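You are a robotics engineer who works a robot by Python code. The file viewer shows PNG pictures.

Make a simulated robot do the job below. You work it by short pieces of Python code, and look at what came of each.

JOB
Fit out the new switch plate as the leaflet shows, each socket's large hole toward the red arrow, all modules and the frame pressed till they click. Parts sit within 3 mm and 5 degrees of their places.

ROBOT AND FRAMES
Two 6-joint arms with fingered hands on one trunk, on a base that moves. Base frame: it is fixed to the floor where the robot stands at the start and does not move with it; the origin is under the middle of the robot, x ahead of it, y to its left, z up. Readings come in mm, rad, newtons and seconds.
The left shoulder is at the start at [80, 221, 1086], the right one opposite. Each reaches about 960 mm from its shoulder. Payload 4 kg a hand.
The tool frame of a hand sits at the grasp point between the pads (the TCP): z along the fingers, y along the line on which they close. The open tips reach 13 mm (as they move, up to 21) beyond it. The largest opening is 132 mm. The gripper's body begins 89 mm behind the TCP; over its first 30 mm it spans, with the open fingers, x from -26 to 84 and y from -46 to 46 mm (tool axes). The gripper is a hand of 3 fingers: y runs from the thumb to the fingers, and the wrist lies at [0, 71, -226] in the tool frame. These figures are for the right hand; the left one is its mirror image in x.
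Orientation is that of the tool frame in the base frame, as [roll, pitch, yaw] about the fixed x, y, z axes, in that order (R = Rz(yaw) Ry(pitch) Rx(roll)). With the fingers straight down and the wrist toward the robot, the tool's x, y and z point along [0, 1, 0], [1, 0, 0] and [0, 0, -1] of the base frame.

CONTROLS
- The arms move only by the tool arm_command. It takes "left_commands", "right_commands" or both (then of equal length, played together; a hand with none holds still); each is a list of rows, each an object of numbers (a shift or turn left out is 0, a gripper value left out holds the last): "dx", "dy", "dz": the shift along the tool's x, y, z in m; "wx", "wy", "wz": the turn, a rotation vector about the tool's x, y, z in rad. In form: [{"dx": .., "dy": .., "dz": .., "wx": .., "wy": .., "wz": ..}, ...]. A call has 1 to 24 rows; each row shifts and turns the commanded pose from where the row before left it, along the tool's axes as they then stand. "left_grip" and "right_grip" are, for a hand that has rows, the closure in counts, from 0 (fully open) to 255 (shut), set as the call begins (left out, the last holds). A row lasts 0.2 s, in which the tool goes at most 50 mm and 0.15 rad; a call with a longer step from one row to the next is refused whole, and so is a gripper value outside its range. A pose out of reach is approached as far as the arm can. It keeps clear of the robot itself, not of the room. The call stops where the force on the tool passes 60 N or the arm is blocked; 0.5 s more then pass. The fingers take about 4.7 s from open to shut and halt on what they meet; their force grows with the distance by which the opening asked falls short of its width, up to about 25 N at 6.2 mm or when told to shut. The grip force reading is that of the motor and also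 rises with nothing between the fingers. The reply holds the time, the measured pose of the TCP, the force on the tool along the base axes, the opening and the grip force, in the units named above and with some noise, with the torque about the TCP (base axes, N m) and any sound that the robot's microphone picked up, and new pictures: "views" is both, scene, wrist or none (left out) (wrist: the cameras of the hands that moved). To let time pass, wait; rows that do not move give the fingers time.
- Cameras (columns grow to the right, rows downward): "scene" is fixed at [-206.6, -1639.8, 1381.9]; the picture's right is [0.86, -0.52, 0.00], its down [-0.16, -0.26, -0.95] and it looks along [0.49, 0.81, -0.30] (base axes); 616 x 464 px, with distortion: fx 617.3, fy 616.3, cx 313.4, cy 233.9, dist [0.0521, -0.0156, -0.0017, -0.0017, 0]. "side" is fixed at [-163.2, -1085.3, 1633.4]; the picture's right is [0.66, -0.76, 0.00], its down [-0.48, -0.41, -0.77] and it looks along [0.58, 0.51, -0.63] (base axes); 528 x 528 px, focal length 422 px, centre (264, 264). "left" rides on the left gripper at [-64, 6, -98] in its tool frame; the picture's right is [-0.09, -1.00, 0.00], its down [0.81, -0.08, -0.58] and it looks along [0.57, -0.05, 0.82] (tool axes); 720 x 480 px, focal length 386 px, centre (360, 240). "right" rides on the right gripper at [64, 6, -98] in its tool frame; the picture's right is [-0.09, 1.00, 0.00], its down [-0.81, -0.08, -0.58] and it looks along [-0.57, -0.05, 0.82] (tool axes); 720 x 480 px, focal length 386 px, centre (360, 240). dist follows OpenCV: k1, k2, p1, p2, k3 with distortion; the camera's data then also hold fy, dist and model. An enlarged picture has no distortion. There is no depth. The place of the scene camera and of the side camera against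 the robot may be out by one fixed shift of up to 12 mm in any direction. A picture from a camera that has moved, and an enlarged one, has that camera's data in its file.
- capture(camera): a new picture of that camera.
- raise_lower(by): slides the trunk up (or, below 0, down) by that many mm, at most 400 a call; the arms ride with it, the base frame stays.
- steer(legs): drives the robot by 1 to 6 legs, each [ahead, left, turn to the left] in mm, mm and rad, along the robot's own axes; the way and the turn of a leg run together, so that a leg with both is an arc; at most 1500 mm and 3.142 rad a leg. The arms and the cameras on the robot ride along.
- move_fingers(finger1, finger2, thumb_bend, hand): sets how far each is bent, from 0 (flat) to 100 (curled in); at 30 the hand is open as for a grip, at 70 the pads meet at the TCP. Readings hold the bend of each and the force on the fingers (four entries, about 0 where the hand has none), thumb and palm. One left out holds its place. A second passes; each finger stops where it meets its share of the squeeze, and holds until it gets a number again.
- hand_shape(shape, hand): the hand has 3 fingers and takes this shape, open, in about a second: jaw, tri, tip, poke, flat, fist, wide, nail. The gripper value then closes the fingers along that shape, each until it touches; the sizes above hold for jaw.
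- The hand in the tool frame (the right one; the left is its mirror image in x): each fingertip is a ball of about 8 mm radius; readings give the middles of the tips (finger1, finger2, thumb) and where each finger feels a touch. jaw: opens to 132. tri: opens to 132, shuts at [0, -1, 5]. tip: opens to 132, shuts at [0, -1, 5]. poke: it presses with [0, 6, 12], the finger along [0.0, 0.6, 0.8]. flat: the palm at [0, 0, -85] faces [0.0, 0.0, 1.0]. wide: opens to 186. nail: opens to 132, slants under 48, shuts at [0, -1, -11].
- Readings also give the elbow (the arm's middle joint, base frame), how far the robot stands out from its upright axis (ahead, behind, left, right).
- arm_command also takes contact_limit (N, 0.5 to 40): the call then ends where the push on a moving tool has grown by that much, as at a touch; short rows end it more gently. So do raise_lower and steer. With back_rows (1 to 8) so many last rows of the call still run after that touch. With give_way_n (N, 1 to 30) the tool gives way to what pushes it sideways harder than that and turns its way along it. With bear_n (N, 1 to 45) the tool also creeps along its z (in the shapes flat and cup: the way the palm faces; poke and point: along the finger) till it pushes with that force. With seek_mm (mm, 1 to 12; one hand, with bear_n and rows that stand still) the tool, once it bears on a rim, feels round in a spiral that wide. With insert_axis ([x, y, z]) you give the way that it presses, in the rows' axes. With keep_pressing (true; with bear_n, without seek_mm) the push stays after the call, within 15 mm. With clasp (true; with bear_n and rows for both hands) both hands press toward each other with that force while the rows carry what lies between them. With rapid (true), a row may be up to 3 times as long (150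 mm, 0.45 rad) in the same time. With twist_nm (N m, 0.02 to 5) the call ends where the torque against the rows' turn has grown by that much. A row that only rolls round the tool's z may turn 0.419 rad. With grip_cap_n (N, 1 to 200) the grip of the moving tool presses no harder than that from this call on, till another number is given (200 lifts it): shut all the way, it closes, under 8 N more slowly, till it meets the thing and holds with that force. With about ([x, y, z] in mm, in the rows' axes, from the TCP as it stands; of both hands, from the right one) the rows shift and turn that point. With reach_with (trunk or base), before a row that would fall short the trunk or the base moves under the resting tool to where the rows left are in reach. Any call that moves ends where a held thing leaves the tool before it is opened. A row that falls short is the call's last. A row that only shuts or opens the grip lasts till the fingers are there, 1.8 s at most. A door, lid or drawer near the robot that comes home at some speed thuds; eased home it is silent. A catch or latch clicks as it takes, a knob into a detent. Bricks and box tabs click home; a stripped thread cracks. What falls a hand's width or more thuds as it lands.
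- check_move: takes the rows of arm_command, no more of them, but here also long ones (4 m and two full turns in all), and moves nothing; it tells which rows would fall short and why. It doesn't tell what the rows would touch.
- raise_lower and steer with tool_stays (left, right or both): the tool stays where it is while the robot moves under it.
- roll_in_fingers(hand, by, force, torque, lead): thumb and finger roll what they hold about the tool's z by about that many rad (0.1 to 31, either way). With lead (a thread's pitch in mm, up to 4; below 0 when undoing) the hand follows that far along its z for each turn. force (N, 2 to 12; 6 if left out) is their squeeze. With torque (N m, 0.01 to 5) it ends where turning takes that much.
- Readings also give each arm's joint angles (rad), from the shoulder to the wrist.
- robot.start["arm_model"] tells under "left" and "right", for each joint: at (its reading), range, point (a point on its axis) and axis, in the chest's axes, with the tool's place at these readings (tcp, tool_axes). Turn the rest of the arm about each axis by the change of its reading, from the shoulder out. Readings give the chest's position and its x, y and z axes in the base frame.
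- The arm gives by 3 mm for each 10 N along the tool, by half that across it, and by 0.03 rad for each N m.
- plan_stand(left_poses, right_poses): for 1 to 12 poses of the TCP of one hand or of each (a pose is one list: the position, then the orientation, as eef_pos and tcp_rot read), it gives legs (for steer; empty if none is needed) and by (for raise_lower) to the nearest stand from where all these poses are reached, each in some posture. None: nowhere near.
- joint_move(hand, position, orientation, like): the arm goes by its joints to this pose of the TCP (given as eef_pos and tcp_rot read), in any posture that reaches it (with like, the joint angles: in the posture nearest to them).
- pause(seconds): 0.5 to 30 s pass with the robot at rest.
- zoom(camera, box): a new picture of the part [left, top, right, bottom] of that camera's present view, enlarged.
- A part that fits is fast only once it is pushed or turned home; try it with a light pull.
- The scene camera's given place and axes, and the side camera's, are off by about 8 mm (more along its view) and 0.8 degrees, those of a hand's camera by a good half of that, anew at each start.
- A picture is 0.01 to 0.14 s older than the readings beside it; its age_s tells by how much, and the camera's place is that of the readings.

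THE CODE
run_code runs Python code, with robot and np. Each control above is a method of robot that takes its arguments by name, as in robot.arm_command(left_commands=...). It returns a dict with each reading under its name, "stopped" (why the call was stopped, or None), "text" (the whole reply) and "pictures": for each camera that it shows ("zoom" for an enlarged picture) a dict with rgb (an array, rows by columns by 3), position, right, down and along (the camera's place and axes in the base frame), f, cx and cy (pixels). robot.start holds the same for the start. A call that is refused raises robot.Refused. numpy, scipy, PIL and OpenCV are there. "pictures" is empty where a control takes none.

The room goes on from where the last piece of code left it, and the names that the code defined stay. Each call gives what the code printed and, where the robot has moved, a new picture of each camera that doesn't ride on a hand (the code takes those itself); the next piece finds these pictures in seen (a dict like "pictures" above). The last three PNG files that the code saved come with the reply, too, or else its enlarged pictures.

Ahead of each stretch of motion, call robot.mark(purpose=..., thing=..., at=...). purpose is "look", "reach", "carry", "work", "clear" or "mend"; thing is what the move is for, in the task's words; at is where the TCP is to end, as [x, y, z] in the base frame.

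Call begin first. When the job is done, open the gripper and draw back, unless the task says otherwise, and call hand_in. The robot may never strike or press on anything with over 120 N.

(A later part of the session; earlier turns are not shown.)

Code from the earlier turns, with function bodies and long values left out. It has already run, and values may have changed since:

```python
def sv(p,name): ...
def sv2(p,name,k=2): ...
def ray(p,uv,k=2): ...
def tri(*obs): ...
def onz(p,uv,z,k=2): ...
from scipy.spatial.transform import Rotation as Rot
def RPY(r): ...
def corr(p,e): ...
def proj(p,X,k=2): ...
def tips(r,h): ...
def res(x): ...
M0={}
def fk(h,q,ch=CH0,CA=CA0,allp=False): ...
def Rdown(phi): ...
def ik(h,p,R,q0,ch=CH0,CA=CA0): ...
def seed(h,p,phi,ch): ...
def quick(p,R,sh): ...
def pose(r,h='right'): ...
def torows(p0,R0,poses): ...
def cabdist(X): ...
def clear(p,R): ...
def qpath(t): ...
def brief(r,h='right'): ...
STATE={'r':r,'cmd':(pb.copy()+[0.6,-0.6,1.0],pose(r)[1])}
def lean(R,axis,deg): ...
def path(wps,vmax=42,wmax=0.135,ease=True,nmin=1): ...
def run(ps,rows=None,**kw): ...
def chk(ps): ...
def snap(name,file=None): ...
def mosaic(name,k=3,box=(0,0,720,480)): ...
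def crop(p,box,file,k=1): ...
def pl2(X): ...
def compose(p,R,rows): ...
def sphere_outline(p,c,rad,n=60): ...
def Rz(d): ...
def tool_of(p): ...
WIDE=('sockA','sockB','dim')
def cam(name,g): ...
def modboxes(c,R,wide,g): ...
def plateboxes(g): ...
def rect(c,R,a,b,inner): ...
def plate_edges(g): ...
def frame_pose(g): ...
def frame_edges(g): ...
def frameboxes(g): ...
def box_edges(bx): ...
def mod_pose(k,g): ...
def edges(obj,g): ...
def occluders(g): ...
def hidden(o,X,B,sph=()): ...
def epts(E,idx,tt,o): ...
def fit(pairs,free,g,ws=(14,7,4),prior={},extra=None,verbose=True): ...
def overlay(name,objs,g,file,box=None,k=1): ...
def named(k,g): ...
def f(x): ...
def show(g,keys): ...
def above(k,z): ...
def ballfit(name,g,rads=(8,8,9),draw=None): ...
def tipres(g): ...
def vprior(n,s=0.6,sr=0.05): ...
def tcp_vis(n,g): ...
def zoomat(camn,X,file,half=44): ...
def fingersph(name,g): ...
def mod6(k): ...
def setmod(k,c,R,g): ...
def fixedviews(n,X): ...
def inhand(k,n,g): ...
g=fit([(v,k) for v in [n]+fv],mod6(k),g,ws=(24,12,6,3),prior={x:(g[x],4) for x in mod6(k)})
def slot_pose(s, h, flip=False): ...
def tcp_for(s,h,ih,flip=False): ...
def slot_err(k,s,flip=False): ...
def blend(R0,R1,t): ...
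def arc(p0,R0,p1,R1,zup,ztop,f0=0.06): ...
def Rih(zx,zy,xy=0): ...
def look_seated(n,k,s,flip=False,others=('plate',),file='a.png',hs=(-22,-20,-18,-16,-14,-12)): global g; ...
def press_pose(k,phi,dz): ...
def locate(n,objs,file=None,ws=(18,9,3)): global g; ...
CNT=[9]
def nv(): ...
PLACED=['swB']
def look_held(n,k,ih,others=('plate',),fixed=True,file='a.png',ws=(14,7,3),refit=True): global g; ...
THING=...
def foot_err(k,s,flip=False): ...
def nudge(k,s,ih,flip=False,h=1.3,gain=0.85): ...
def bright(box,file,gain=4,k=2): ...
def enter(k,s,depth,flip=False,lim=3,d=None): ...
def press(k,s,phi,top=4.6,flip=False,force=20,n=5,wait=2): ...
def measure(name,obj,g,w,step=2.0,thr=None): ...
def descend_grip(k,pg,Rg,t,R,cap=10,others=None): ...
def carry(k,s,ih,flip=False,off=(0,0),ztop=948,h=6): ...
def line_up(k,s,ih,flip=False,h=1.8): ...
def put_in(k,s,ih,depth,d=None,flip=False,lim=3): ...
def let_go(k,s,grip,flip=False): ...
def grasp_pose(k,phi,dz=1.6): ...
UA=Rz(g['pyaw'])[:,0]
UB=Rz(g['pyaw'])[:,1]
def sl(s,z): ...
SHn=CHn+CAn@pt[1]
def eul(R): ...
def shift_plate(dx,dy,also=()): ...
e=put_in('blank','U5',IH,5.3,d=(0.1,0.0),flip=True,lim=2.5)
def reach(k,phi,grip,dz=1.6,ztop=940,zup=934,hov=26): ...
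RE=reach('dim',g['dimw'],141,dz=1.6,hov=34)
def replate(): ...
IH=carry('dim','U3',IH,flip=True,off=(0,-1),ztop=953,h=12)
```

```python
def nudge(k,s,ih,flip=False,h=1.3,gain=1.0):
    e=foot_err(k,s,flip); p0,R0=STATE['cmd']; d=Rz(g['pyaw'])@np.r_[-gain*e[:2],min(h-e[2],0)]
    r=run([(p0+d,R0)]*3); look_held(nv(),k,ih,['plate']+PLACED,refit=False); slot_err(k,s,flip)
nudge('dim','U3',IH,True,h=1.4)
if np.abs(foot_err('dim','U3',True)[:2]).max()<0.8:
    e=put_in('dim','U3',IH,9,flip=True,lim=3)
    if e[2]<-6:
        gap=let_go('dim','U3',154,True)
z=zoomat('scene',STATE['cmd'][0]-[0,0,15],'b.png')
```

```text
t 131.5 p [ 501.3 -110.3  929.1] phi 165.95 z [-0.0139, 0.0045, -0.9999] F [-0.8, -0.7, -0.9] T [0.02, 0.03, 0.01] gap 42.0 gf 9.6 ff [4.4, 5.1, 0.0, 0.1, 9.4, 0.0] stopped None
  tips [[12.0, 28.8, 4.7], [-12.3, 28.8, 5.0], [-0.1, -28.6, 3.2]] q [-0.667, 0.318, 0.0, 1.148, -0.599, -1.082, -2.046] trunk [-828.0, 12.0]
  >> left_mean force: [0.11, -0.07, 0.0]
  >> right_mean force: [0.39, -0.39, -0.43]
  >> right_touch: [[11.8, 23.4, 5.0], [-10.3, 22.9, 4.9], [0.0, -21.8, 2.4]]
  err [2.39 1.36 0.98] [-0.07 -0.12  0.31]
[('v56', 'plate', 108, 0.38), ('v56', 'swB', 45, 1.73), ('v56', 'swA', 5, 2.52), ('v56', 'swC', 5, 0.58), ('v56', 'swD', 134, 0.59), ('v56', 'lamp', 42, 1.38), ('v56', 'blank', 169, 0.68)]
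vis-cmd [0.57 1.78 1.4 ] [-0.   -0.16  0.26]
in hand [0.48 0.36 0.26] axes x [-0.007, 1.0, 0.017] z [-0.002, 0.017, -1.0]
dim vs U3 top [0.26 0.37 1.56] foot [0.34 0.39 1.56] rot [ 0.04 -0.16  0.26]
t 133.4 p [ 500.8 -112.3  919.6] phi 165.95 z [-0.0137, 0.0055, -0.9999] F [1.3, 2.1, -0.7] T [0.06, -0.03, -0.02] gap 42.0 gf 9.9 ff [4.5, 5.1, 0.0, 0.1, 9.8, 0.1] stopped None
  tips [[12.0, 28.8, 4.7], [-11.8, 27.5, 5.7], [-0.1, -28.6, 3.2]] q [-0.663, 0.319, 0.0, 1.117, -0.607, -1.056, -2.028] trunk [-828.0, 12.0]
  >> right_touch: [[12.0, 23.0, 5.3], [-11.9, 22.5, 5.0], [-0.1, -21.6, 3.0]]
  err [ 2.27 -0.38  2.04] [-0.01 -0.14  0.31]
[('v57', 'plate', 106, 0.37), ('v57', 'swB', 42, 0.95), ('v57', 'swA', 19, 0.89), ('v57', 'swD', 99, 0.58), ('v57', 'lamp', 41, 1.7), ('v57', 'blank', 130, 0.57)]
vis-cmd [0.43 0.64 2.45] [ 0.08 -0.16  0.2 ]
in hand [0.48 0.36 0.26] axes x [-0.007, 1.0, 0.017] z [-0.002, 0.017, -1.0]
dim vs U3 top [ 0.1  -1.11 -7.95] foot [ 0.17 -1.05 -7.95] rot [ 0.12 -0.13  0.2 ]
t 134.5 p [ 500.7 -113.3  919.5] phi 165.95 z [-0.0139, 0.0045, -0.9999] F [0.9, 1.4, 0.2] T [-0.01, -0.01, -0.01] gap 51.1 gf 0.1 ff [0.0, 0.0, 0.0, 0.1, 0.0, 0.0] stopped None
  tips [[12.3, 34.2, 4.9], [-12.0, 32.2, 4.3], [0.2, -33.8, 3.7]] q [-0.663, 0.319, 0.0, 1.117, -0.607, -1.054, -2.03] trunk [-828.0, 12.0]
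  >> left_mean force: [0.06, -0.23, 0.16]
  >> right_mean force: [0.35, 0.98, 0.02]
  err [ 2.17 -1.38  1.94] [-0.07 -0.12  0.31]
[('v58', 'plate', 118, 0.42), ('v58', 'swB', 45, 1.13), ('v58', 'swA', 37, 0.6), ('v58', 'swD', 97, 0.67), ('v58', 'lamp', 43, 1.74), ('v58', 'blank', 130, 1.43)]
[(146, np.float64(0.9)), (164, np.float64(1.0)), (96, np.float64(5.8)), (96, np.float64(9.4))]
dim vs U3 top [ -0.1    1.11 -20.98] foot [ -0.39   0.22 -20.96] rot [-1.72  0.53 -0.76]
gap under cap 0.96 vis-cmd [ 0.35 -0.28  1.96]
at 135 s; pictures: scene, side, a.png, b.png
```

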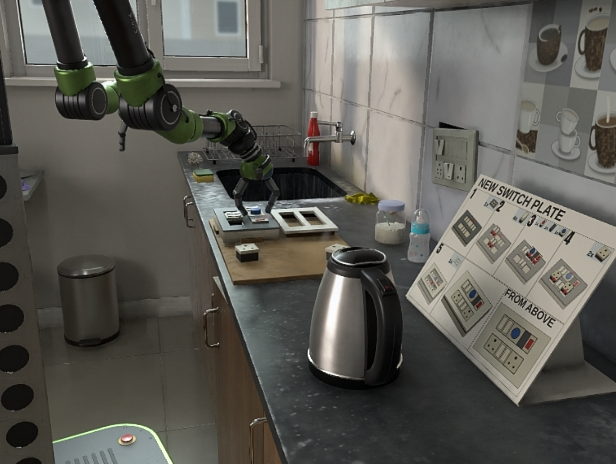

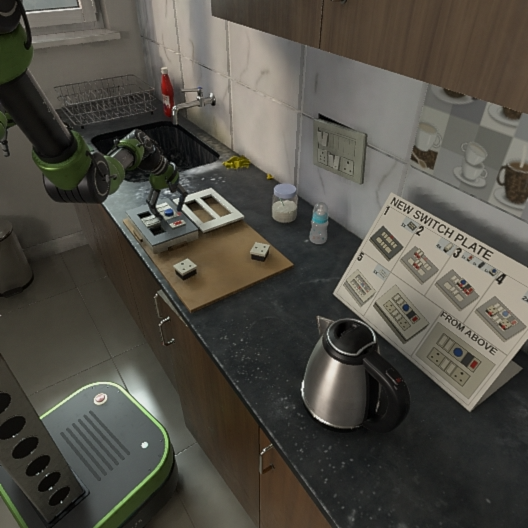

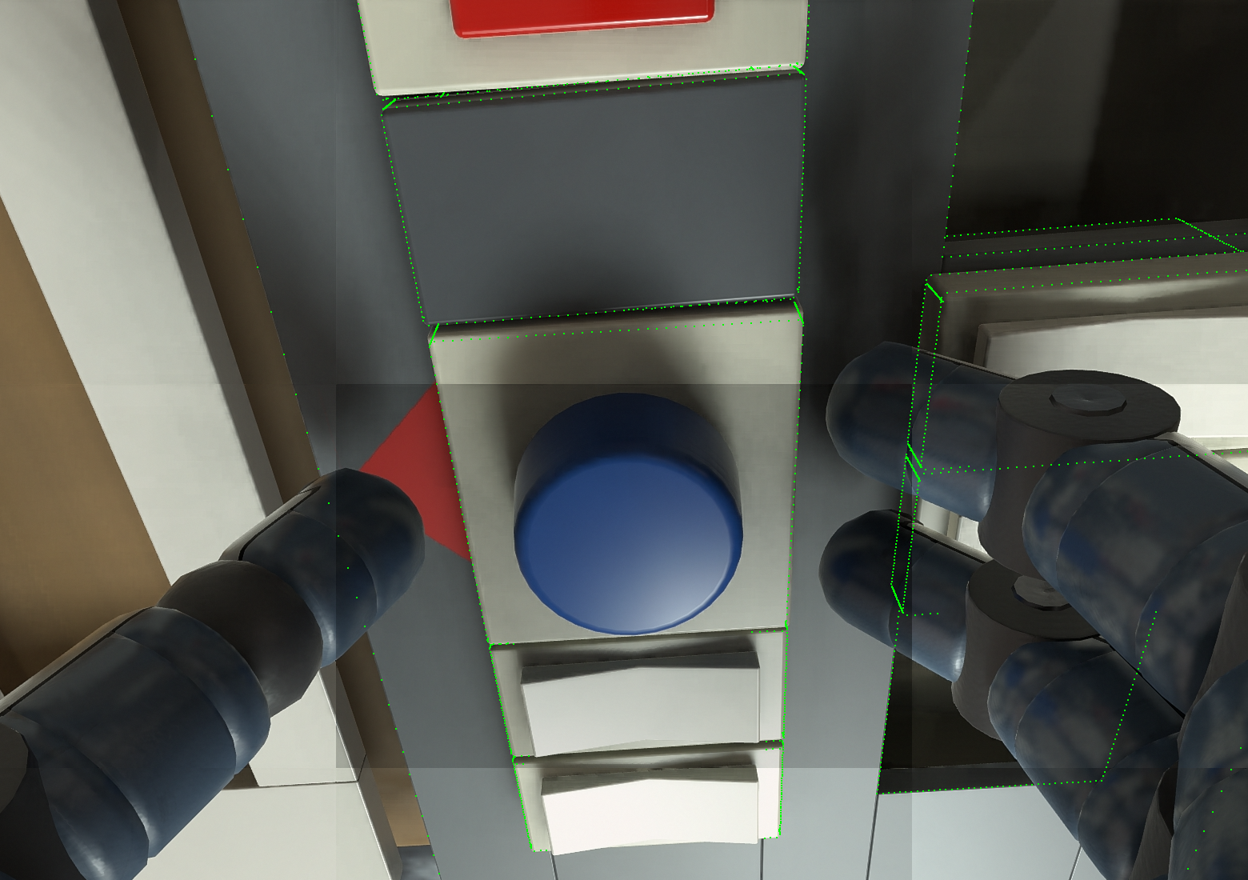

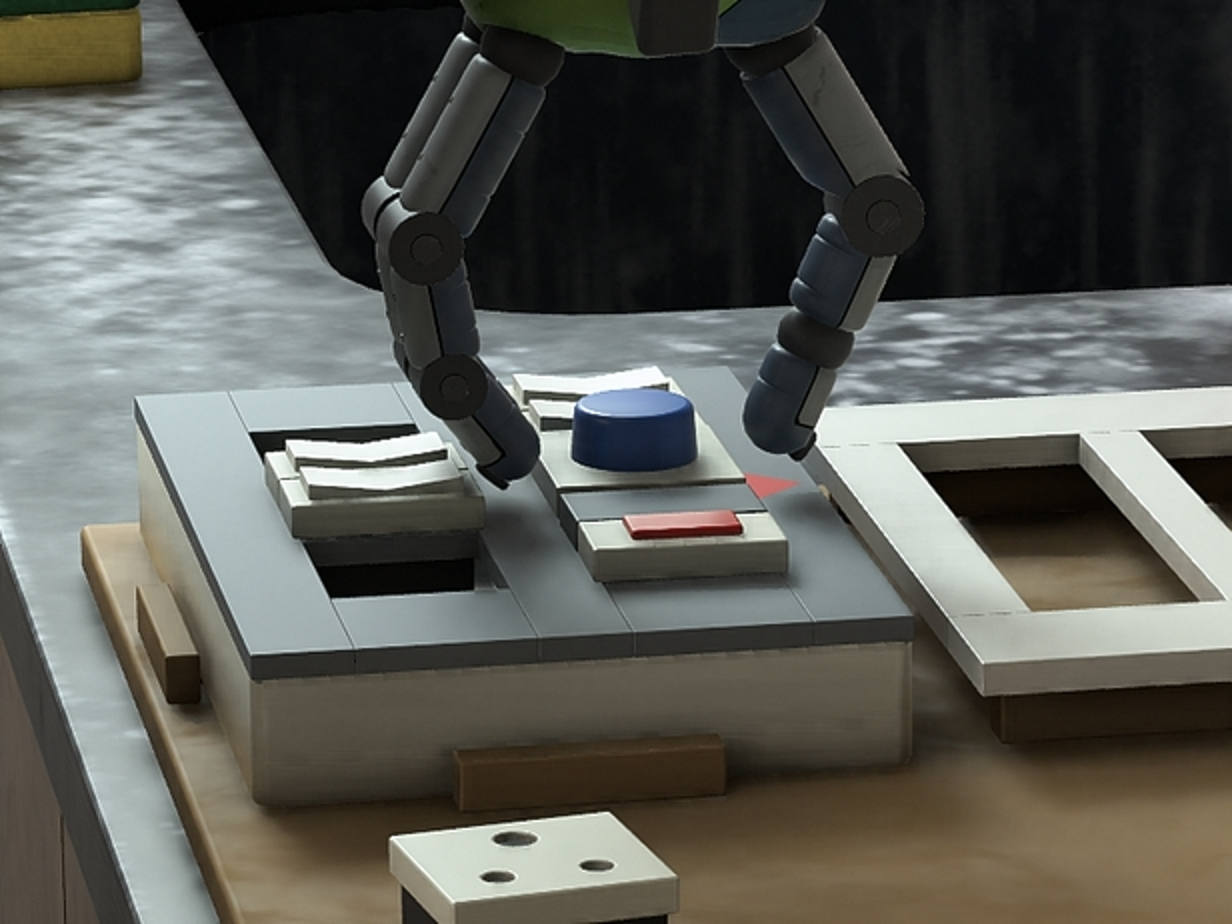

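```python
setmod('dim',*slot_pose('U3',-20.3,True),g)
STATE['cmd']=(STATE['cmd'][0]+[0.3,0,1.0],STATE['cmd'][1])
print(press('dim','U3',g['pyaw']+180,top=13,flip=True,n=8))
z=zoomat('scene',STATE['cmd'][0]-[0,0,25],'b.png')
```

```text
t 136.7 p [ 500.7 -109.8  938.9] phi 165.43 z [-0.0086, 0.0012, -1.0] F [0.1, -0.1, -0.7] T [0.01, 0.01, -0.02] gap 0.0 gf 1.1 ff [0.0, 0.0, 0.1, 0.1, 0.1, 0.0] stopped None
  tips [[11.8, 6.1, 5.8], [-12.5, 7.3, 5.6], [0.0, -9.9, 4.3]] q [-0.67, 0.309, 0.0, 1.185, -0.604, -1.112, -2.051] trunk [-828.0, 12.0]
  >> left_mean force: [-0.04, -0.07, -0.02]
  >> right_mean force: [-0.09, -0.2, 0.31]
  err [1.54 0.87 1.79] [0.07 0.49 0.19]
t 137.8 p [ 501.9 -109.8  933.2] phi 165.38 z [0.0002, 0.0031, -1.0] F [-1.7, -1.3, 13.4] T [-0.06, 0.04, -0.03] gap 0.0 gf 10.6 ff [10.8, 0.1, 0.0, 0.0, 0.0, 0.1] stopped None
  tips [[12.1, 1.8, 3.3], [-11.4, 2.1, 4.3], [0.1, -4.8, 3.7]] q [-0.67, 0.316, 0.0, 1.154, -0.616, -1.086, -2.03] trunk [-828.0, 12.0]
  >> left_mean force: [0.18, 0.15, 0.06]
  >> right_mean force: [-0.26, -0.96, 7.48]
  >> right_touch: [[8.5, -0.3, 10.3], -, -]
  >> heard: snap
  err [ 2.74  0.87 -3.91] [ 0.17 -0.01  0.14]
[('v59', 'plate', 94, 0.49), ('v59', 'swB', 22, 0.49), ('v59', 'swA', 2, 0.65), ('v59', 'swC', 15, 0.24), ('v59', 'swD', 174, 0.41), ('v59', 'lamp', 41, 1.93), ('v59', 'blank', 161, 0.44)]
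[(141, np.float64(0.2)), (139, np.float64(0.4))]
dim vs U3 top [  0.07   0.28 -21.78] foot [ -0.07  -0.01 -21.78] rot [-0.55  0.28 -0.24]
gap under cap 0.15 vis-cmd [ 0.62  0.26 -4.48]
True
at 138 s; pictures: scene, side, b.png
```

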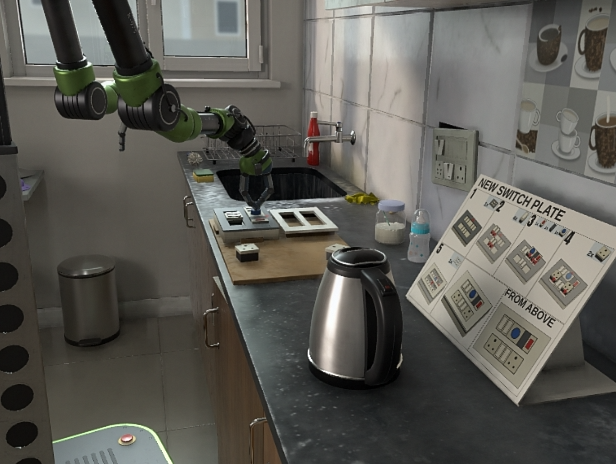

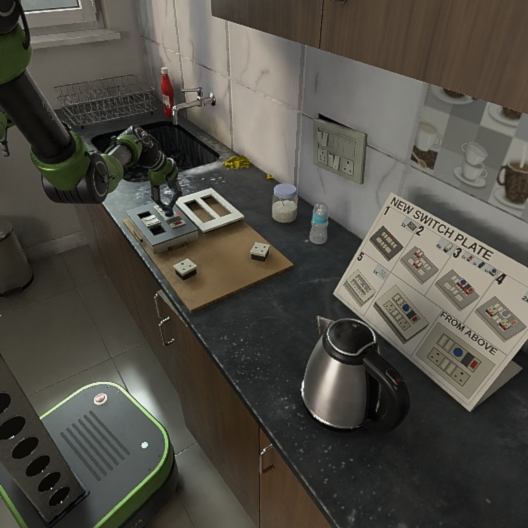

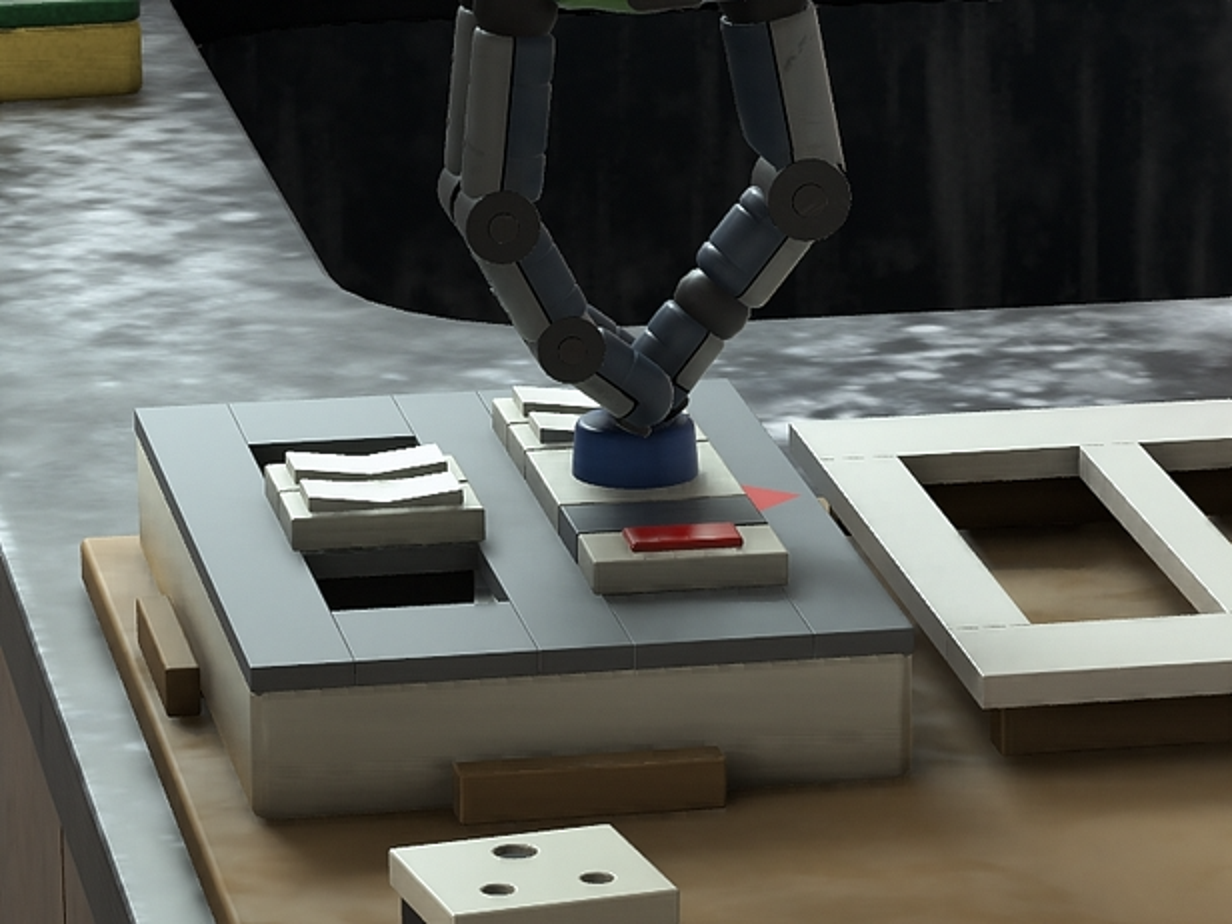

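```python
RE=reach('sockB',g['sockBw'],141,dz=2.2,hov=24,zup=945,ztop=949)
IH=descend_grip('sockB',*RE)
replate()
```

```text
13 rows: every row is in reach cab 221
t 140.8 p [ 572.5 -432.   916.7] phi 112.55 z [-0.0025, 0.0007, -1.0] F [0.1, 0.7, 0.1] T [0.0, -0.01, 0.03] gap 59.3 gf 0.0 ff [0.0, 0.0, 0.0, 0.1, 0.0, 0.0] stopped None
  tips [[12.4, 37.9, 4.8], [-12.1, 38.0, 5.3], [-0.1, -38.7, 3.9]] q [-0.061, 0.354, 0.0, 1.052, -0.698, -1.23, -1.723] trunk [-828.0, 12.0]
  err [ 0.95 -0.65 -1.34] [0.04 0.14 0.18]
[('v60', 'sockB', 227, 0.19)]
vis [ 572.78 -431.93  916.24] vis-cmd [ 1.23 -0.57 -1.8 ] [0.04 0.02 0.2 ] vis-read [ 0.28  0.07 -0.46]
t 141.8 p [ 571.9 -431.1  893.5] phi 112.55 z [-0.0043, -0.0001, -1.0] F [-0.6, -0.1, 0.4] T [0.01, -0.02, 0.02] gap 59.3 gf 0.0 ff [0.0, 0.0, 0.0, 0.0, 0.0, 0.0] stopped None
  tips [[12.4, 37.9, 4.8], [-12.1, 38.0, 5.3], [-0.1, -38.7, 3.9]] q [-0.063, 0.377, 0.0, 0.951, -0.717, -1.173, -1.667] trunk [-828.0, 12.0]
  err [ 0.35  0.25 -0.54] [-0.    0.25  0.18]
[('v61', 'sockB', 230, 0.21)]
vis [ 571.94 -431.29  894.3 ] vis-cmd [0.39 0.06 0.26] [0.05 0.11 0.18] vis-read [ 0.04 -0.19  0.8 ]
remaining (tool) [0.38 0.09 0.26]
t 143.3 p [ 572.5 -431.   893.1] phi 112.55 z [-0.0025, 0.0007, -1.0] F [-0.3, 0.1, 0.1] T [-0.02, 0.03, -0.01] gap 41.6 gf 10.1 ff [4.4, 4.5, 0.0, 0.1, 8.9, 0.0] stopped None
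  tips [[12.3, 29.3, 6.2], [-11.7, 29.4, 5.3], [0.2, -28.4, 4.2]] q [-0.063, 0.379, 0.0, 0.944, -0.719, -1.169, -1.663] trunk [-828.0, 12.0]
  >> left_mean force: [-0.03, 0.03, -0.11]
  >> right_mean force: [-0.03, 0.11, -0.16]
  >> right_touch: [[11.6, 23.0, 5.1], [-11.3, 23.0, 5.2], [0.2, -21.5, 3.5]]
  err [ 0.56  0.29 -1.2 ] [-0.01  0.03  0.  ]
Traceback (most recent call last):
  File "code38", line 7, in look_held
    put(); g=fit([(n,o) for o in others],list(vprior(n)),g,ws=(18,9,5,3),prior=vprior(n,1,0.1)); put()
             ~~~^^^^^^^^^^^^^^^^^^^^^^^^^^^^^^^^^^^^^^^^^^^^^^^^^^^^^^^^^^^^^^^^^^^^^^^^^^^^^^^
  File "code23", line 122, in fit
    x0=np.array([g[k] for k in free],float); s=least_squares(lambda d:f(x0+d-1),np.ones(len(free)),diff_step=1e-4,max_nfev=12); g.update(zip(free,x0+s.x-1))
                                               ~~~~~~~~~~~~~^^^^^^^^^^^^^^^^^^^^^^^^^^^^^^^^^^^^^^^^^^^^^^^^^^^^^^^^^^^^^^^^^^
  File "code23", line 122, in <lambda>
    x0=np.array([g[k] for k in free],float); s=least_squares(lambda d:f(x0+d-1),np.ones(len(free)),diff_step=1e-4,max_nfev=12); g.update(zip(free,x0+s.x-1))
                                                                      ~^^^^^^^^
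  File "code23", line 120, in f
    gg=dict(g); gg.update(zip(free,x)); e=np.concatenate(parts(gg)); e=np.sign(e)*c*np.sqrt(np.log1p((e/c)**2))/2
                                          ~~~~~~~~~~~~~~^^^^^^^^^^^
ValueError: need at least one array to concatenate
at 143 s; pictures: scene, side, a.png
```

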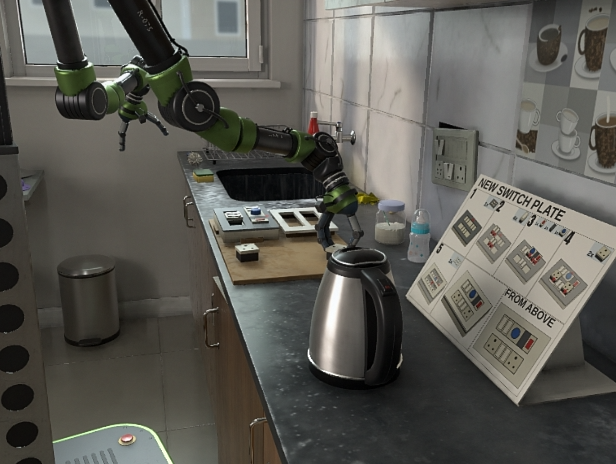

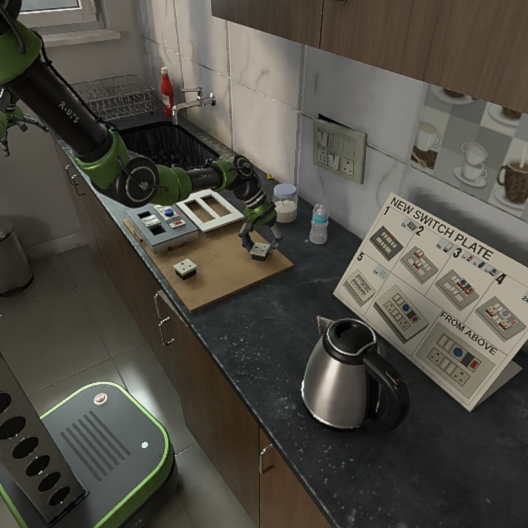

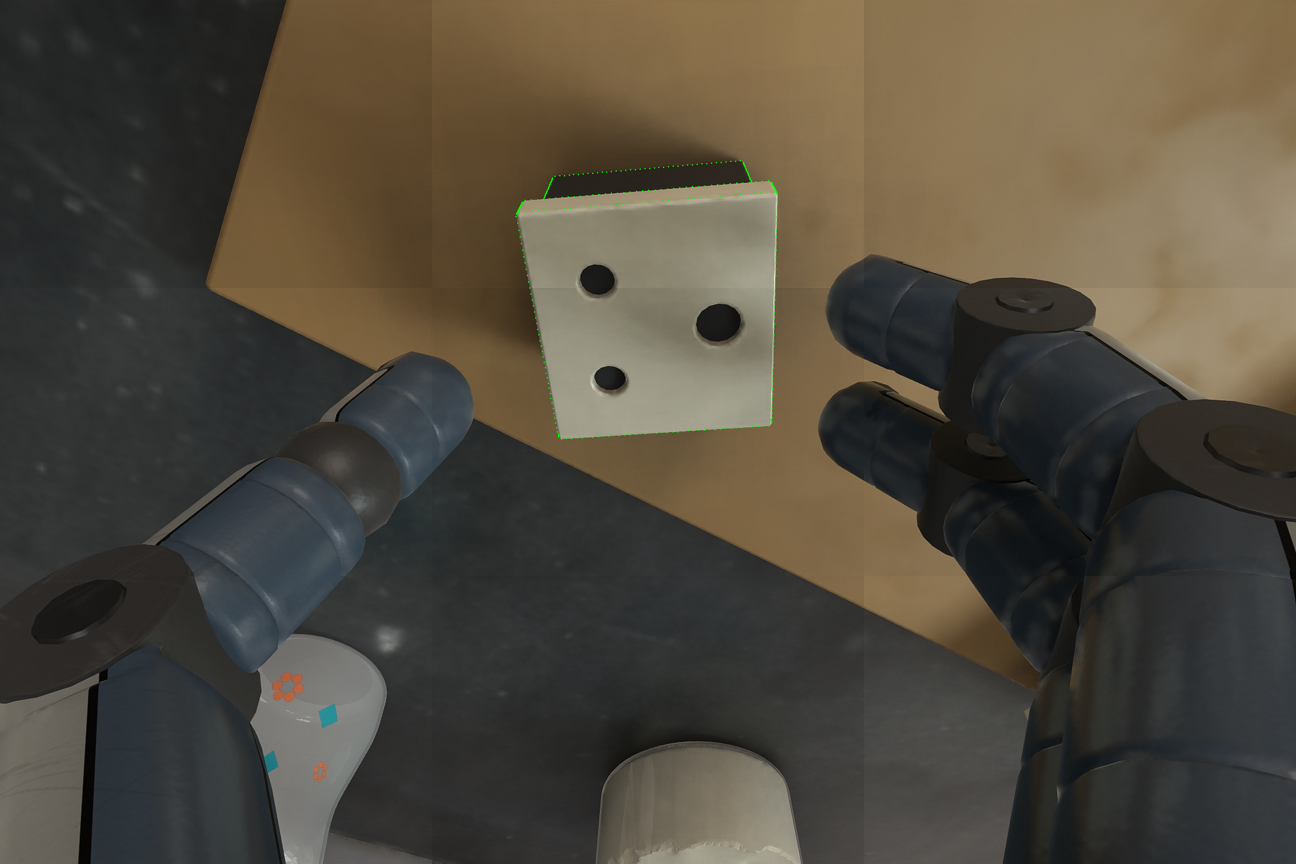

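```python
n=f'v{CNT[0]}'; k='sockB'
g=fit([(n,k)],mod6(k),g,ws=(16,8,4,3),prior={x:(g[x],3) for x in mod6(k)}); IH=inhand(k,n,g); print(STATE['cmd'][0],tcp_vis(n,g)[0])
overlay(n,[k],g,'a.png',(600,250,1500,950),1)
replate()
def margins(ps):
    r=STATE['r']; q=np.array(r['right_joint angles']); ch=np.array(r['chest position']); CA=np.array(r['chest axes']).T; o=[]
    for p,R in ps:
        q,mg,e=ik('right',p-[2,0,0],R,q,ch,CA); o.append(mg if e<1e-3 else -9)
    return np.array(o),q
def modclear(ps,ih):
    # least height of the held wide module's foot over what lies under it
    Rp=Rz(g['pyaw']); c0=np.array([g['px'],g['py'],g['pz']]); o=[]
    F=np.array([[x,y,-g['mh']] for x in np.linspace(-20,20,5) for y in np.linspace(-22.4,22.4,5)])
    for p,R in ps:
        X=(p+R@ih[0]+F@(R@ih[1]).T-c0)@Rp; hgt=np.where((abs(X[:,0])<78)&(abs(X[:,1])<114),0.,-36.)
        hgt=np.where((abs(X[:,0]-165)<78)&(abs(X[:,1])<114),-12,hgt)
        for kk in M0:
            if kk==HELD: continue
            c=(mod_pose(kk,g)[0]-c0)@Rp; w=(25 if kk in WIDE else 12.5) if kk in PLACED else 36
            hgt=np.where((abs(X[:,0]-c[0])<max(w,24))&(abs(X[:,1]-c[1])<w),c[2]+{'sw':5,'di':13.5,'la':2.5}.get(kk[:2],0),hgt)
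        o.append((X[:,2]-hgt).min())
    return np.array(o)
def turn_carry(p1,R1,ztop,lam,via=None):
    p0,R0=STATE['cmd']
    def Rl(t,l): return blend(R0,R1,t)@Rot.from_rotvec([-np.radians(l),0,0]).as_matrix()
    mid=(p0+p1)/2 if via is None else via
    return [(np.r_[p0[:2],918],Rl(0.03,0)),(np.r_[(p0+(mid-p0)*0.35)[:2],ztop-8],Rl(0.25,0.55*lam)),(np.r_[mid[:2],ztop],Rl(0.58,lam)),(np.r_[(p1+(mid-p1)*0.2)[:2],ztop-1],Rl(0.9,0.55*lam)),(p1+[0,0,3],R1)]
HELD='sockB'
p1,R1=tcp_for('L6',5,IH); p1=p1-2.5*UB+1.5*UA
ps,rows=path(turn_carry(p1,R1,946,14),vmax=42,wmax=0.145,ease=False); ps+=[(p1,R1),(p1,R1)]
print(len(ps),margins(ps),modclear(ps,IH)); chk(ps)
```

```text
[('v62', 'sockB', 184, 0.06)]
in hand [0.54 0.78 0.9 ] axes x [-0.002, 1.0, 0.016] z [-0.003, 0.016, -1.0]
[ 571.94 -431.29  894.3 ] [ 571.99 -431.2   893.08]
[('s_v62', 'plate', 181, 0.11), ('c_v62', 'plate', 245, 0.31)]
plate moved [0.02, 0.14, 0.05]
18 (array([ 0.68,  0.58,  0.47,  0.37,  0.29,  0.21,  0.14,  0.09,  0.04, -0.  , -0.04, -0.05, -0.05, -0.02,  0.  ,  0.04,  0.05,  0.05]), array([-0.49,  0.35,  0.  ,  1.12,  0.48, -1.96,  0.82])) [30.16 37.07 40.83 43.14 45.1  46.86 48.3  49.29 49.7  49.86 20.22 14.29  8.23  8.78 12.55  8.    5.    5.  ]
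18 rows: right hand would fall short: row 11, 12, 13, 14, 15, 16 (row 11: joint 5 at its end (1 is at the shoulder); short by 17.0 mm and 0.087 rad; another posture of the arm reaches the last pose; with reach_with the robot looks for a place from which the rows are in reach) cab 214
at 143 s; pictures: scene, side, a.png
```

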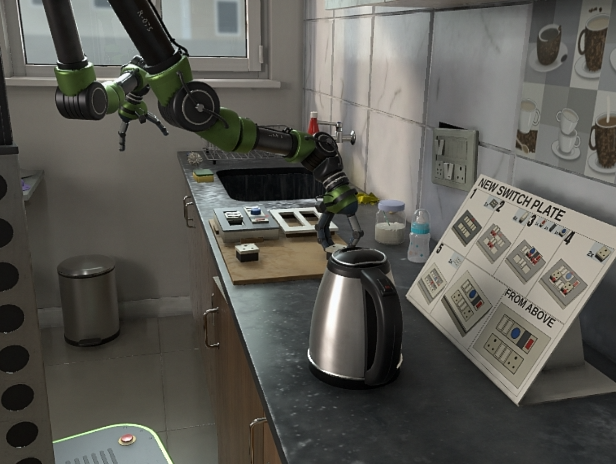

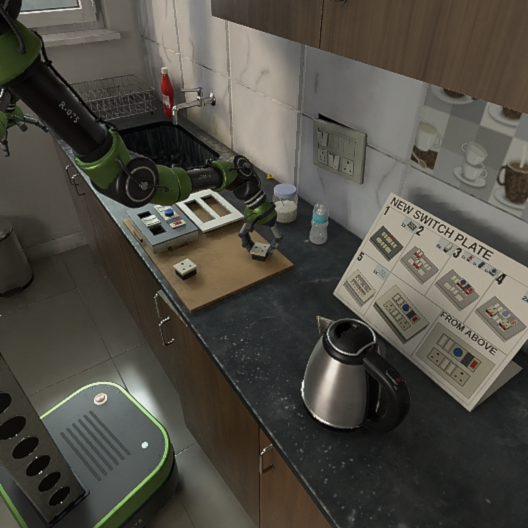

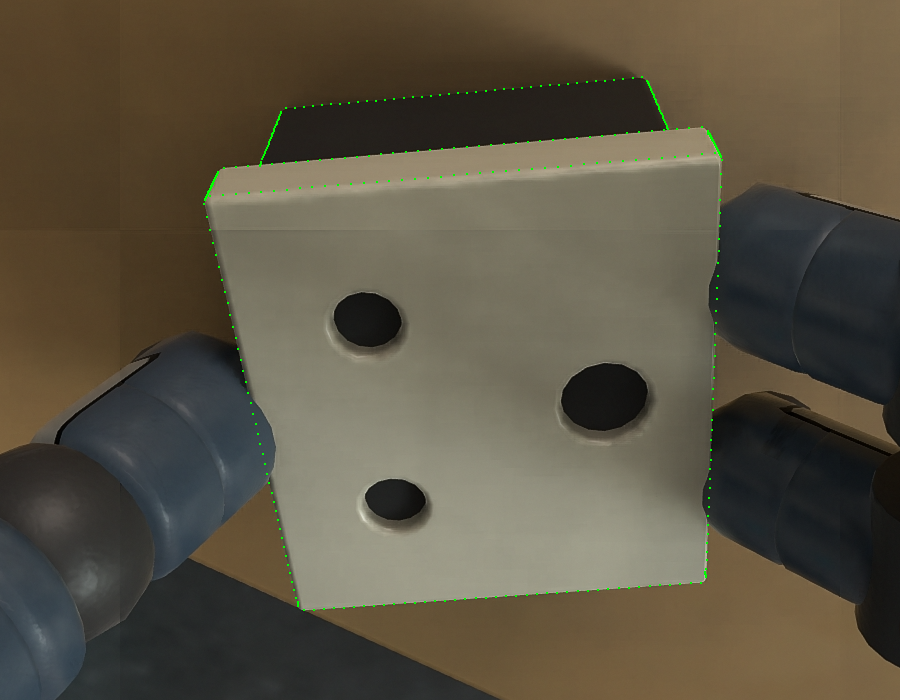

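```python
STATE['cmd']=(STATE['cmd'][0]-[0,0,0.8],STATE['cmd'][1])
def turn_carry(p1,R1,ztop,lam,via=None,fr=(0.35,0.74,0.96),zl=912):
    p0,R0=STATE['cmd']
    def Rl(t,l): return blend(R0,R1,t)@Rot.from_rotvec([-np.radians(l),0,0]).as_matrix()
    mid=(p0+p1)/2 if via is None else via
    return [(np.r_[p0[:2],zl],Rl(0.03,0)),(np.r_[(p0+(mid-p0)*0.4)[:2],ztop-14],Rl(fr[0],0.65*lam)),(np.r_[mid[:2],ztop-3],Rl(fr[1],lam)),(np.r_[(p1+(mid-p1)*0.3)[:2],ztop],Rl(fr[2],0.55*lam)),(p1+[0,0,3],R1)]
ps,rows=path(turn_carry(p1,R1,949,17,via=np.array([485,-285,0])),vmax=42,wmax=0.14,ease=False); ps+=[(p1,R1),(p1,R1)]
mg,_=margins(ps); mc=modclear(ps,IH); print(len(ps),mg,mc)
if chk(ps) and mg.min()>0.025 and mc.min()>4.5:
    robot.mark(purpose='carry',thing='socket',at=tcp_for('L6',-8,IH)[0].round().tolist())
    r=run(ps); IH=look_held(nv(),'sockB',IH,['plate']+PLACED,ws=(7,4,3)); slot_err('sockB','L6')
    line_up('sockB','L6',IH,h=2); z=bright([255,85,435,205],'b.png',3,1)
```

```text
19 [ 0.7   0.6   0.51  0.42  0.34  0.27  0.2   0.14  0.09  0.06  0.03  0.03 -0.01 -0.02 -0.01  0.01  0.04  0.05  0.05] [24.03 29.96 33.68 36.03 37.85 39.92 41.89 43.65 45.23 46.65 47.94 49.09 50.51 16.23 17.23 11.15  8.    5.    5.  ]
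19 rows: right hand would fall short: row 14 (row 14: joint 5 at its end (1 is at the shoulder); short by 19.0 mm and 0.087 rad; another posture of the arm reaches the last pose; with reach_with the robot looks for a place from which the rows are in reach) cab 217
at 143 s; pictures: scene, side
```

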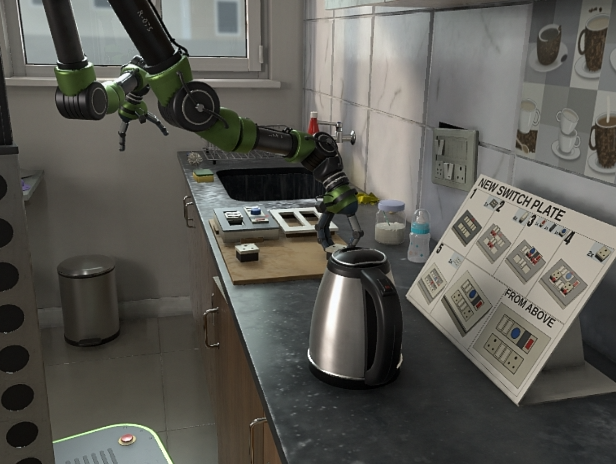

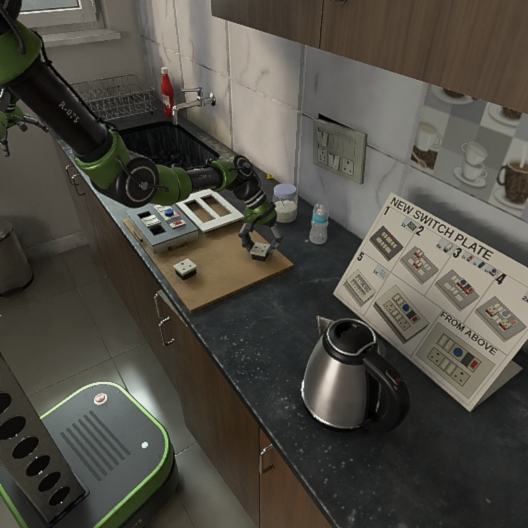

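```python
def turn_carry(p1,R1,ztop,lam,via=None,fr=(0.35,0.74,0.96),zl=912,lf=(0.6,1,0.6)):
    p0,R0=STATE['cmd']; mid=(p0+p1)/2 if via is None else via
    def W(p,z,t,l):
        d=p-SHn; return (np.r_[p[:2],z],lean(blend(R0,R1,t),[d[1],-d[0],0],l))
    return [W(p0,zl,0.03,0),W(p0+(mid-p0)*0.4,ztop-14,fr[0],lf[0]*lam),W(mid,ztop-1,fr[1],lf[1]*lam),W(p1+(mid-p1)*0.3,ztop,fr[2],lf[2]*lam),(p1+[0,0,2],R1)]
for lam in (17,21,25):
    ps,rows=path(turn_carry(p1,R1,945,lam,via=np.array([495,-275,0])),vmax=42,wmax=0.14,ease=False); ps+=[(p1,R1),(p1,R1)]
    mg,_=margins(ps); mc=modclear(ps,IH); print(lam,len(ps),mg,mc.min())
    if mg.min()>0.03 and mc.min()>4.5: break
if chk(ps) and mg.min()>0.025 and mc.min()>4.5:
    robot.mark(purpose='carry',thing='socket',at=tcp_for('L6',-8,IH)[0].round().tolist())
    r=run(ps); IH=look_held(nv(),'sockB',IH,['plate']+PLACED,ws=(7,4,3)); slot_err('sockB','L6')
```

```text
17 20 [0.71 0.63 0.54 0.46 0.38 0.31 0.24 0.18 0.13 0.09 0.06 0.04 0.03 0.01 0.01 0.03 0.04 0.04 0.05 0.05] 5.0
21 20 [0.71 0.63 0.55 0.47 0.4  0.33 0.26 0.2  0.16 0.12 0.1  0.1  0.08 0.05 0.05 0.07 0.05 0.04 0.05 0.05] 5.0
20 rows: every row is in reach cab 233
t 147.9 p [ 427.3 -145.8  933.5] phi -14.71 z [0.0133, -0.0107, -0.9999] F [-0.7, -0.3, 0.1] T [-0.02, 0.01, -0.03] gap 41.6 gf 10.0 ff [4.4, 4.5, 0.0, 0.1, 8.9, 0.0] stopped None
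  tips [[12.3, 29.3, 6.2], [-11.7, 29.4, 5.3], [0.2, -28.4, 4.2]] q [-0.49, 0.354, 0.0, 1.105, 0.475, -1.955, 0.817] trunk [-828.0, 12.0]
  >> right_touch: [[12.7, 23.3, 4.8], [-11.0, 23.1, 5.4], [-0.8, -22.3, 3.6]]
  err [ 1.3  -0.6  -0.09] [-0.22  0.08 -0.05]
[('v63', 'plate', 48, 0.27), ('v63', 'swC', 36, 1.63), ('v63', 'swD', 165, 0.93), ('v63', 'lamp', 7, 0.63), ('v63', 'blank', 51, 0.3), ('v63', 'dim', 63, 0.21)]
[('v63', 'sockB', 184, 0.17), ('s_v63', 'sockB', 105, 0.29), ('c_v63', 'sockB', 109, 0.17)]
vis-cmd [ 0.16  0.07 -0.64] [-0.27  0.1  -0.02]
in hand [0.53 0.67 0.98] axes x [-0.003, 1.0, 0.017] z [-0.006, 0.017, -1.0]
sockB vs L6 top [ 1.53 -2.42  4.27] foot [ 1.49 -2.48  4.27] rot [-0.12  0.08 -0.08]
at 148 s; pictures: scene, side, a.png
```

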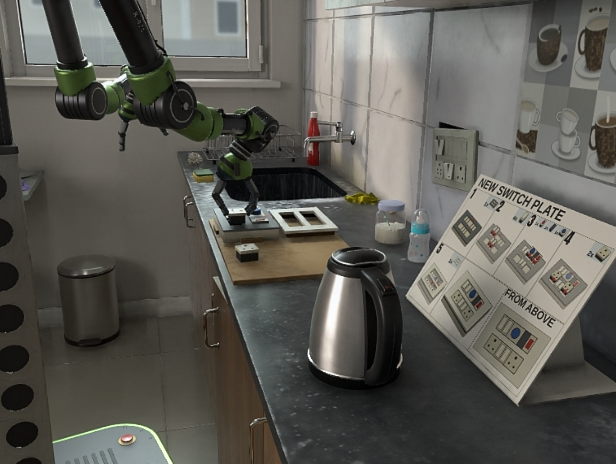

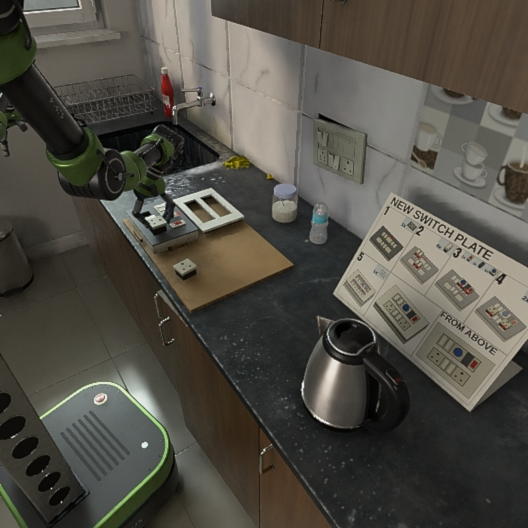

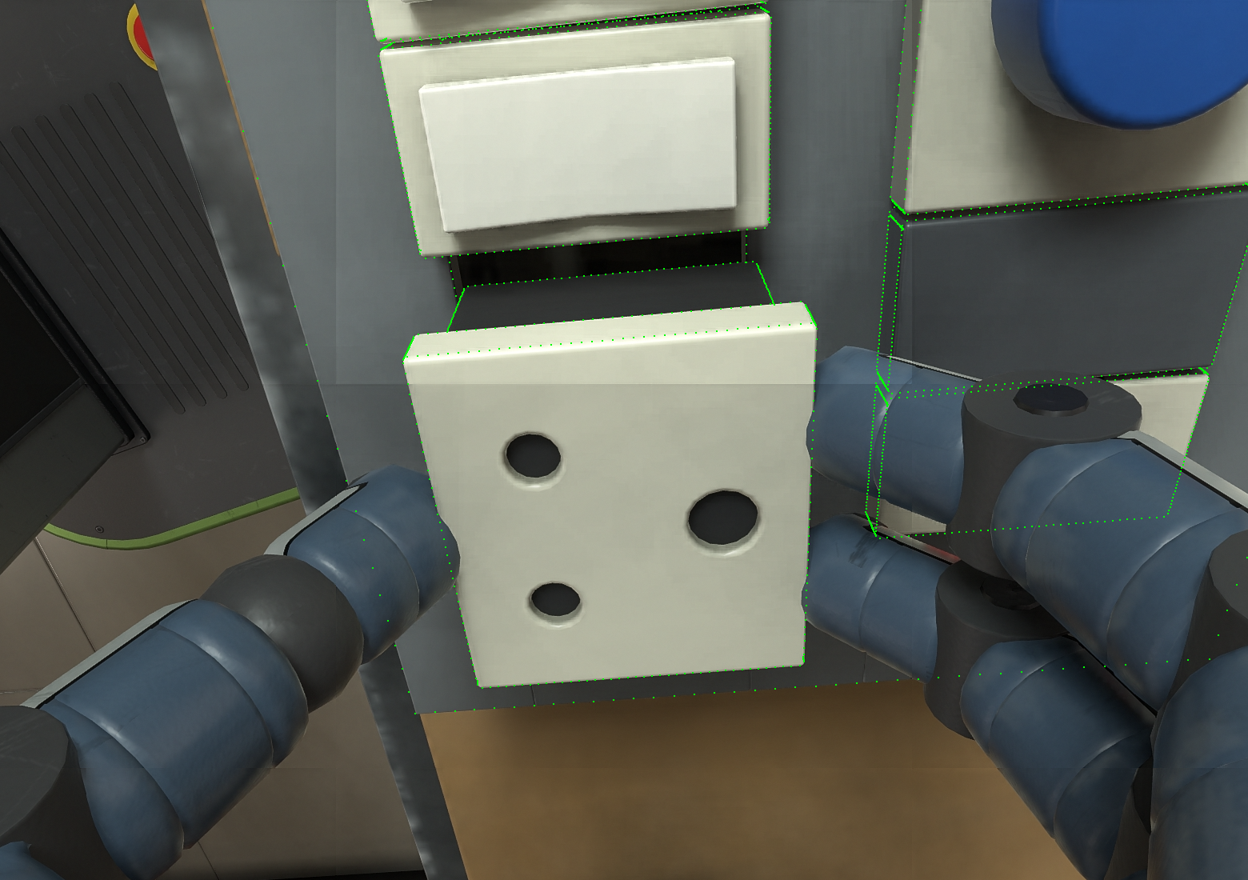

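```python
nudge('sockB','L6',IH,h=1.8,gain=0.95)
if np.abs(foot_err('sockB','L6')[:2]).max()>0.9: nudge('sockB','L6',IH,h=1.2,gain=0.9)
e=foot_err('sockB','L6')
if np.abs(e[:2]).max()<=0.9:
    e=put_in('sockB','L6',IH,9.5,d=-0.8*e[:2],lim=3)
    if e[2]<-6:
        gap=let_go('sockB','L6',156)
        if gap<2.4: print(press('sockB','L6',g['pyaw'],top=0.5,n=8))
z=zoomat('side',STATE['cmd'][0]-[0,0,15],'b.png')
```

```text
t 148.8 p [ 427.3 -142.5  929.5] phi -14.71 z [0.0143, -0.011, -0.9998] F [0.3, -0.8, -1.0] T [0.0, -0.01, 0.03] gap 41.6 gf 10.0 ff [4.5, 4.5, 0.1, 0.0, 8.9, 0.0] stopped None
  tips [[12.3, 29.3, 6.2], [-11.7, 29.4, 5.3], [0.2, -28.4, 4.2]] q [-0.496, 0.36, 0.0, 1.091, 0.476, -1.944, 0.817] trunk [-828.0, 12.0]
  >> left_mean force: [0.15, -0.13, 0.14]
  >> right_mean force: [-0.14, 0.13, -0.48]
  >> right_touch: [[11.7, 22.7, 4.8], [-10.8, 22.8, 5.3], [0.5, -22.1, 3.7]]
  err [ 2.06  0.06 -1.62] [-0.24  0.02 -0.05]
[('v64', 'plate', 49, 0.27), ('v64', 'swC', 46, 0.78), ('v64', 'swD', 136, 0.58), ('v64', 'lamp', 1, 2.2), ('v64', 'blank', 35, 0.26), ('v64', 'dim', 66, 0.32)]
vis-cmd [ 0.9   0.76 -0.46] [-0.25  0.03 -0.05]
in hand [0.53 0.67 0.98] axes x [-0.003, 1.0, 0.017] z [-0.006, 0.017, -1.0]
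sockB vs L6 top [0.66 0.81 1.99] foot [0.65 0.76 1.99] rot [-0.1   0.02 -0.11]
t 150.6 p [ 426.1 -141.9  919.2] phi -14.71 z [0.0143, -0.011, -0.9998] F [0.6, -0.4, -0.4] T [-0.01, -0.02, 0.02] gap 41.5 gf 9.7 ff [4.8, 4.8, 0.1, 0.1, 8.8, 0.1] stopped None
  tips [[12.3, 29.3, 6.2], [-11.7, 29.4, 5.3], [0.2, -28.4, 4.2]] q [-0.497, 0.363, 0.0, 1.052, 0.469, -1.913, 0.801] trunk [-828.0, 12.0]
  >> right_touch: [[12.3, 22.5, 4.9], [-11.1, 23.1, 4.6], [-0.4, -22.4, 4.1]]
  err [ 1.52  1.12 -0.43] [-0.24  0.02 -0.05]
[('v65', 'plate', 47, 0.3), ('v65', 'swC', 45, 0.9), ('v65', 'swD', 135, 0.55), ('v65', 'lamp', 1, 2.74), ('v65', 'blank', 33, 0.3), ('v65', 'dim', 65, 0.35)]
vis-cmd [0.18 0.72 0.48] [-0.25  0.03 -0.05]
in hand [0.53 0.67 0.98] axes x [-0.003, 1.0, 0.017] z [-0.006, 0.017, -1.0]
sockB vs L6 top [-0.54 -0.03 -8.56] foot [-0.56 -0.08 -8.56] rot [-0.09  0.02 -0.11]
t 151.7 p [ 425.6 -141.8  919.1] phi -14.71 z [0.0133, -0.0107, -0.9999] F [-0.1, -0.3, 0.2] T [0.01, 0.0, 0.02] gap 50.4 gf 0.1 ff [0.0, 0.1, 0.1, 0.0, 0.0, 0.0] stopped None
  tips [[11.2, 32.7, 6.2], [-11.9, 33.2, 5.3], [0.7, -34.2, 3.2]] q [-0.497, 0.363, 0.0, 1.052, 0.471, -1.913, 0.801] trunk [-828.0, 12.0]
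  >> left_mean force: [0.28, -0.21, 0.01]
  >> right_mean force: [0.14, -0.18, 0.02]
  err [ 1.02  1.22 -0.53] [-0.22  0.08 -0.05]
[('v66', 'plate', 48, 3.01), ('v66', 'swC', 46, 0.39), ('v66', 'swD', 133, 0.44), ('v66', 'lamp', 2, 0.49), ('v66', 'blank', 36, 0.32), ('v66', 'dim', 65, 0.42)]
[(291, np.float64(1.3)), (159, np.float64(5.3)), (158, np.float64(8.8)), (163, np.float64(9.1))]
sockB vs L6 top [ -0.14   0.6  -20.59] foot [ -0.18   0.7  -20.59] rot [0.19 0.08 0.08]
gap under cap 1.35 vis-cmd [-0.08  1.66  0.44]
t 153.8 p [ 426.4 -142.5  924.9] phi -14.66 z [-0.0004, -0.004, -1.0] F [-0.2, -0.9, -0.1] T [-0.03, 0.02, 0.02] gap 0.1 gf 6.4 ff [0.0, 0.0, 0.1, 0.0, 0.0, 0.1] stopped None
  tips [[12.6, 7.1, 5.8], [-12.3, 6.8, 5.2], [0.4, -6.4, 4.3]] q [-0.492, 0.372, 0.0, 1.051, 0.482, -1.932, 0.801] trunk [-828.0, 12.0]
  >> left_mean force: [-0.03, -0.01, -0.12]
  >> right_mean force: [0.0, -0.07, 0.08]
  err [ 0.77 -1.15  0.58] [-0.23  0.03  0.1 ]
t 154.9 p [ 427.6 -142.3  919.3] phi -14.66 z [0.0005, -0.0043, -1.0] F [-1.4, -3.7, 19.0] T [-0.01, 0.05, -0.01] gap 0.1 gf 10.2 ff [0.0, 0.1, 0.0, 0.1, 15.4, 0.0] stopped None
  tips [[12.2, 4.4, 4.5], [-11.6, 3.0, 3.9], [0.2, -3.4, 1.5]] q [-0.492, 0.384, 0.0, 1.011, 0.476, -1.908, 0.789] trunk [-828.0, 12.0]
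  >> left_mean force: [0.13, -0.39, 0.21]
  >> right_mean force: [-0.09, -1.69, 10.14]
  >> right_touch: [-, -, [1.0, -3.2, 9.0]]
  >> heard: snap
  err [ 1.97 -0.95 -5.02] [-0.24 -0.03  0.1 ]
[('v67', 'plate', 37, 0.37), ('v67', 'swC', 48, 0.87), ('v67', 'swD', 135, 0.6), ('v67', 'lamp', 6, 0.56), ('v67', 'blank', 55, 0.29), ('v67', 'dim', 66, 0.24)]
[(148, np.float64(0.3)), (148, np.float64(0.4))]
sockB vs L6 top [  0.01  -0.04 -21.59] foot [ -0.04  -0.38 -21.59] rot [-0.65  0.09 -0.01]
gap under cap 0.35 vis-cmd [ 0.71 -0.1  -5.13]
True
at 155 s; pictures: scene, side, a.png, b.png
```

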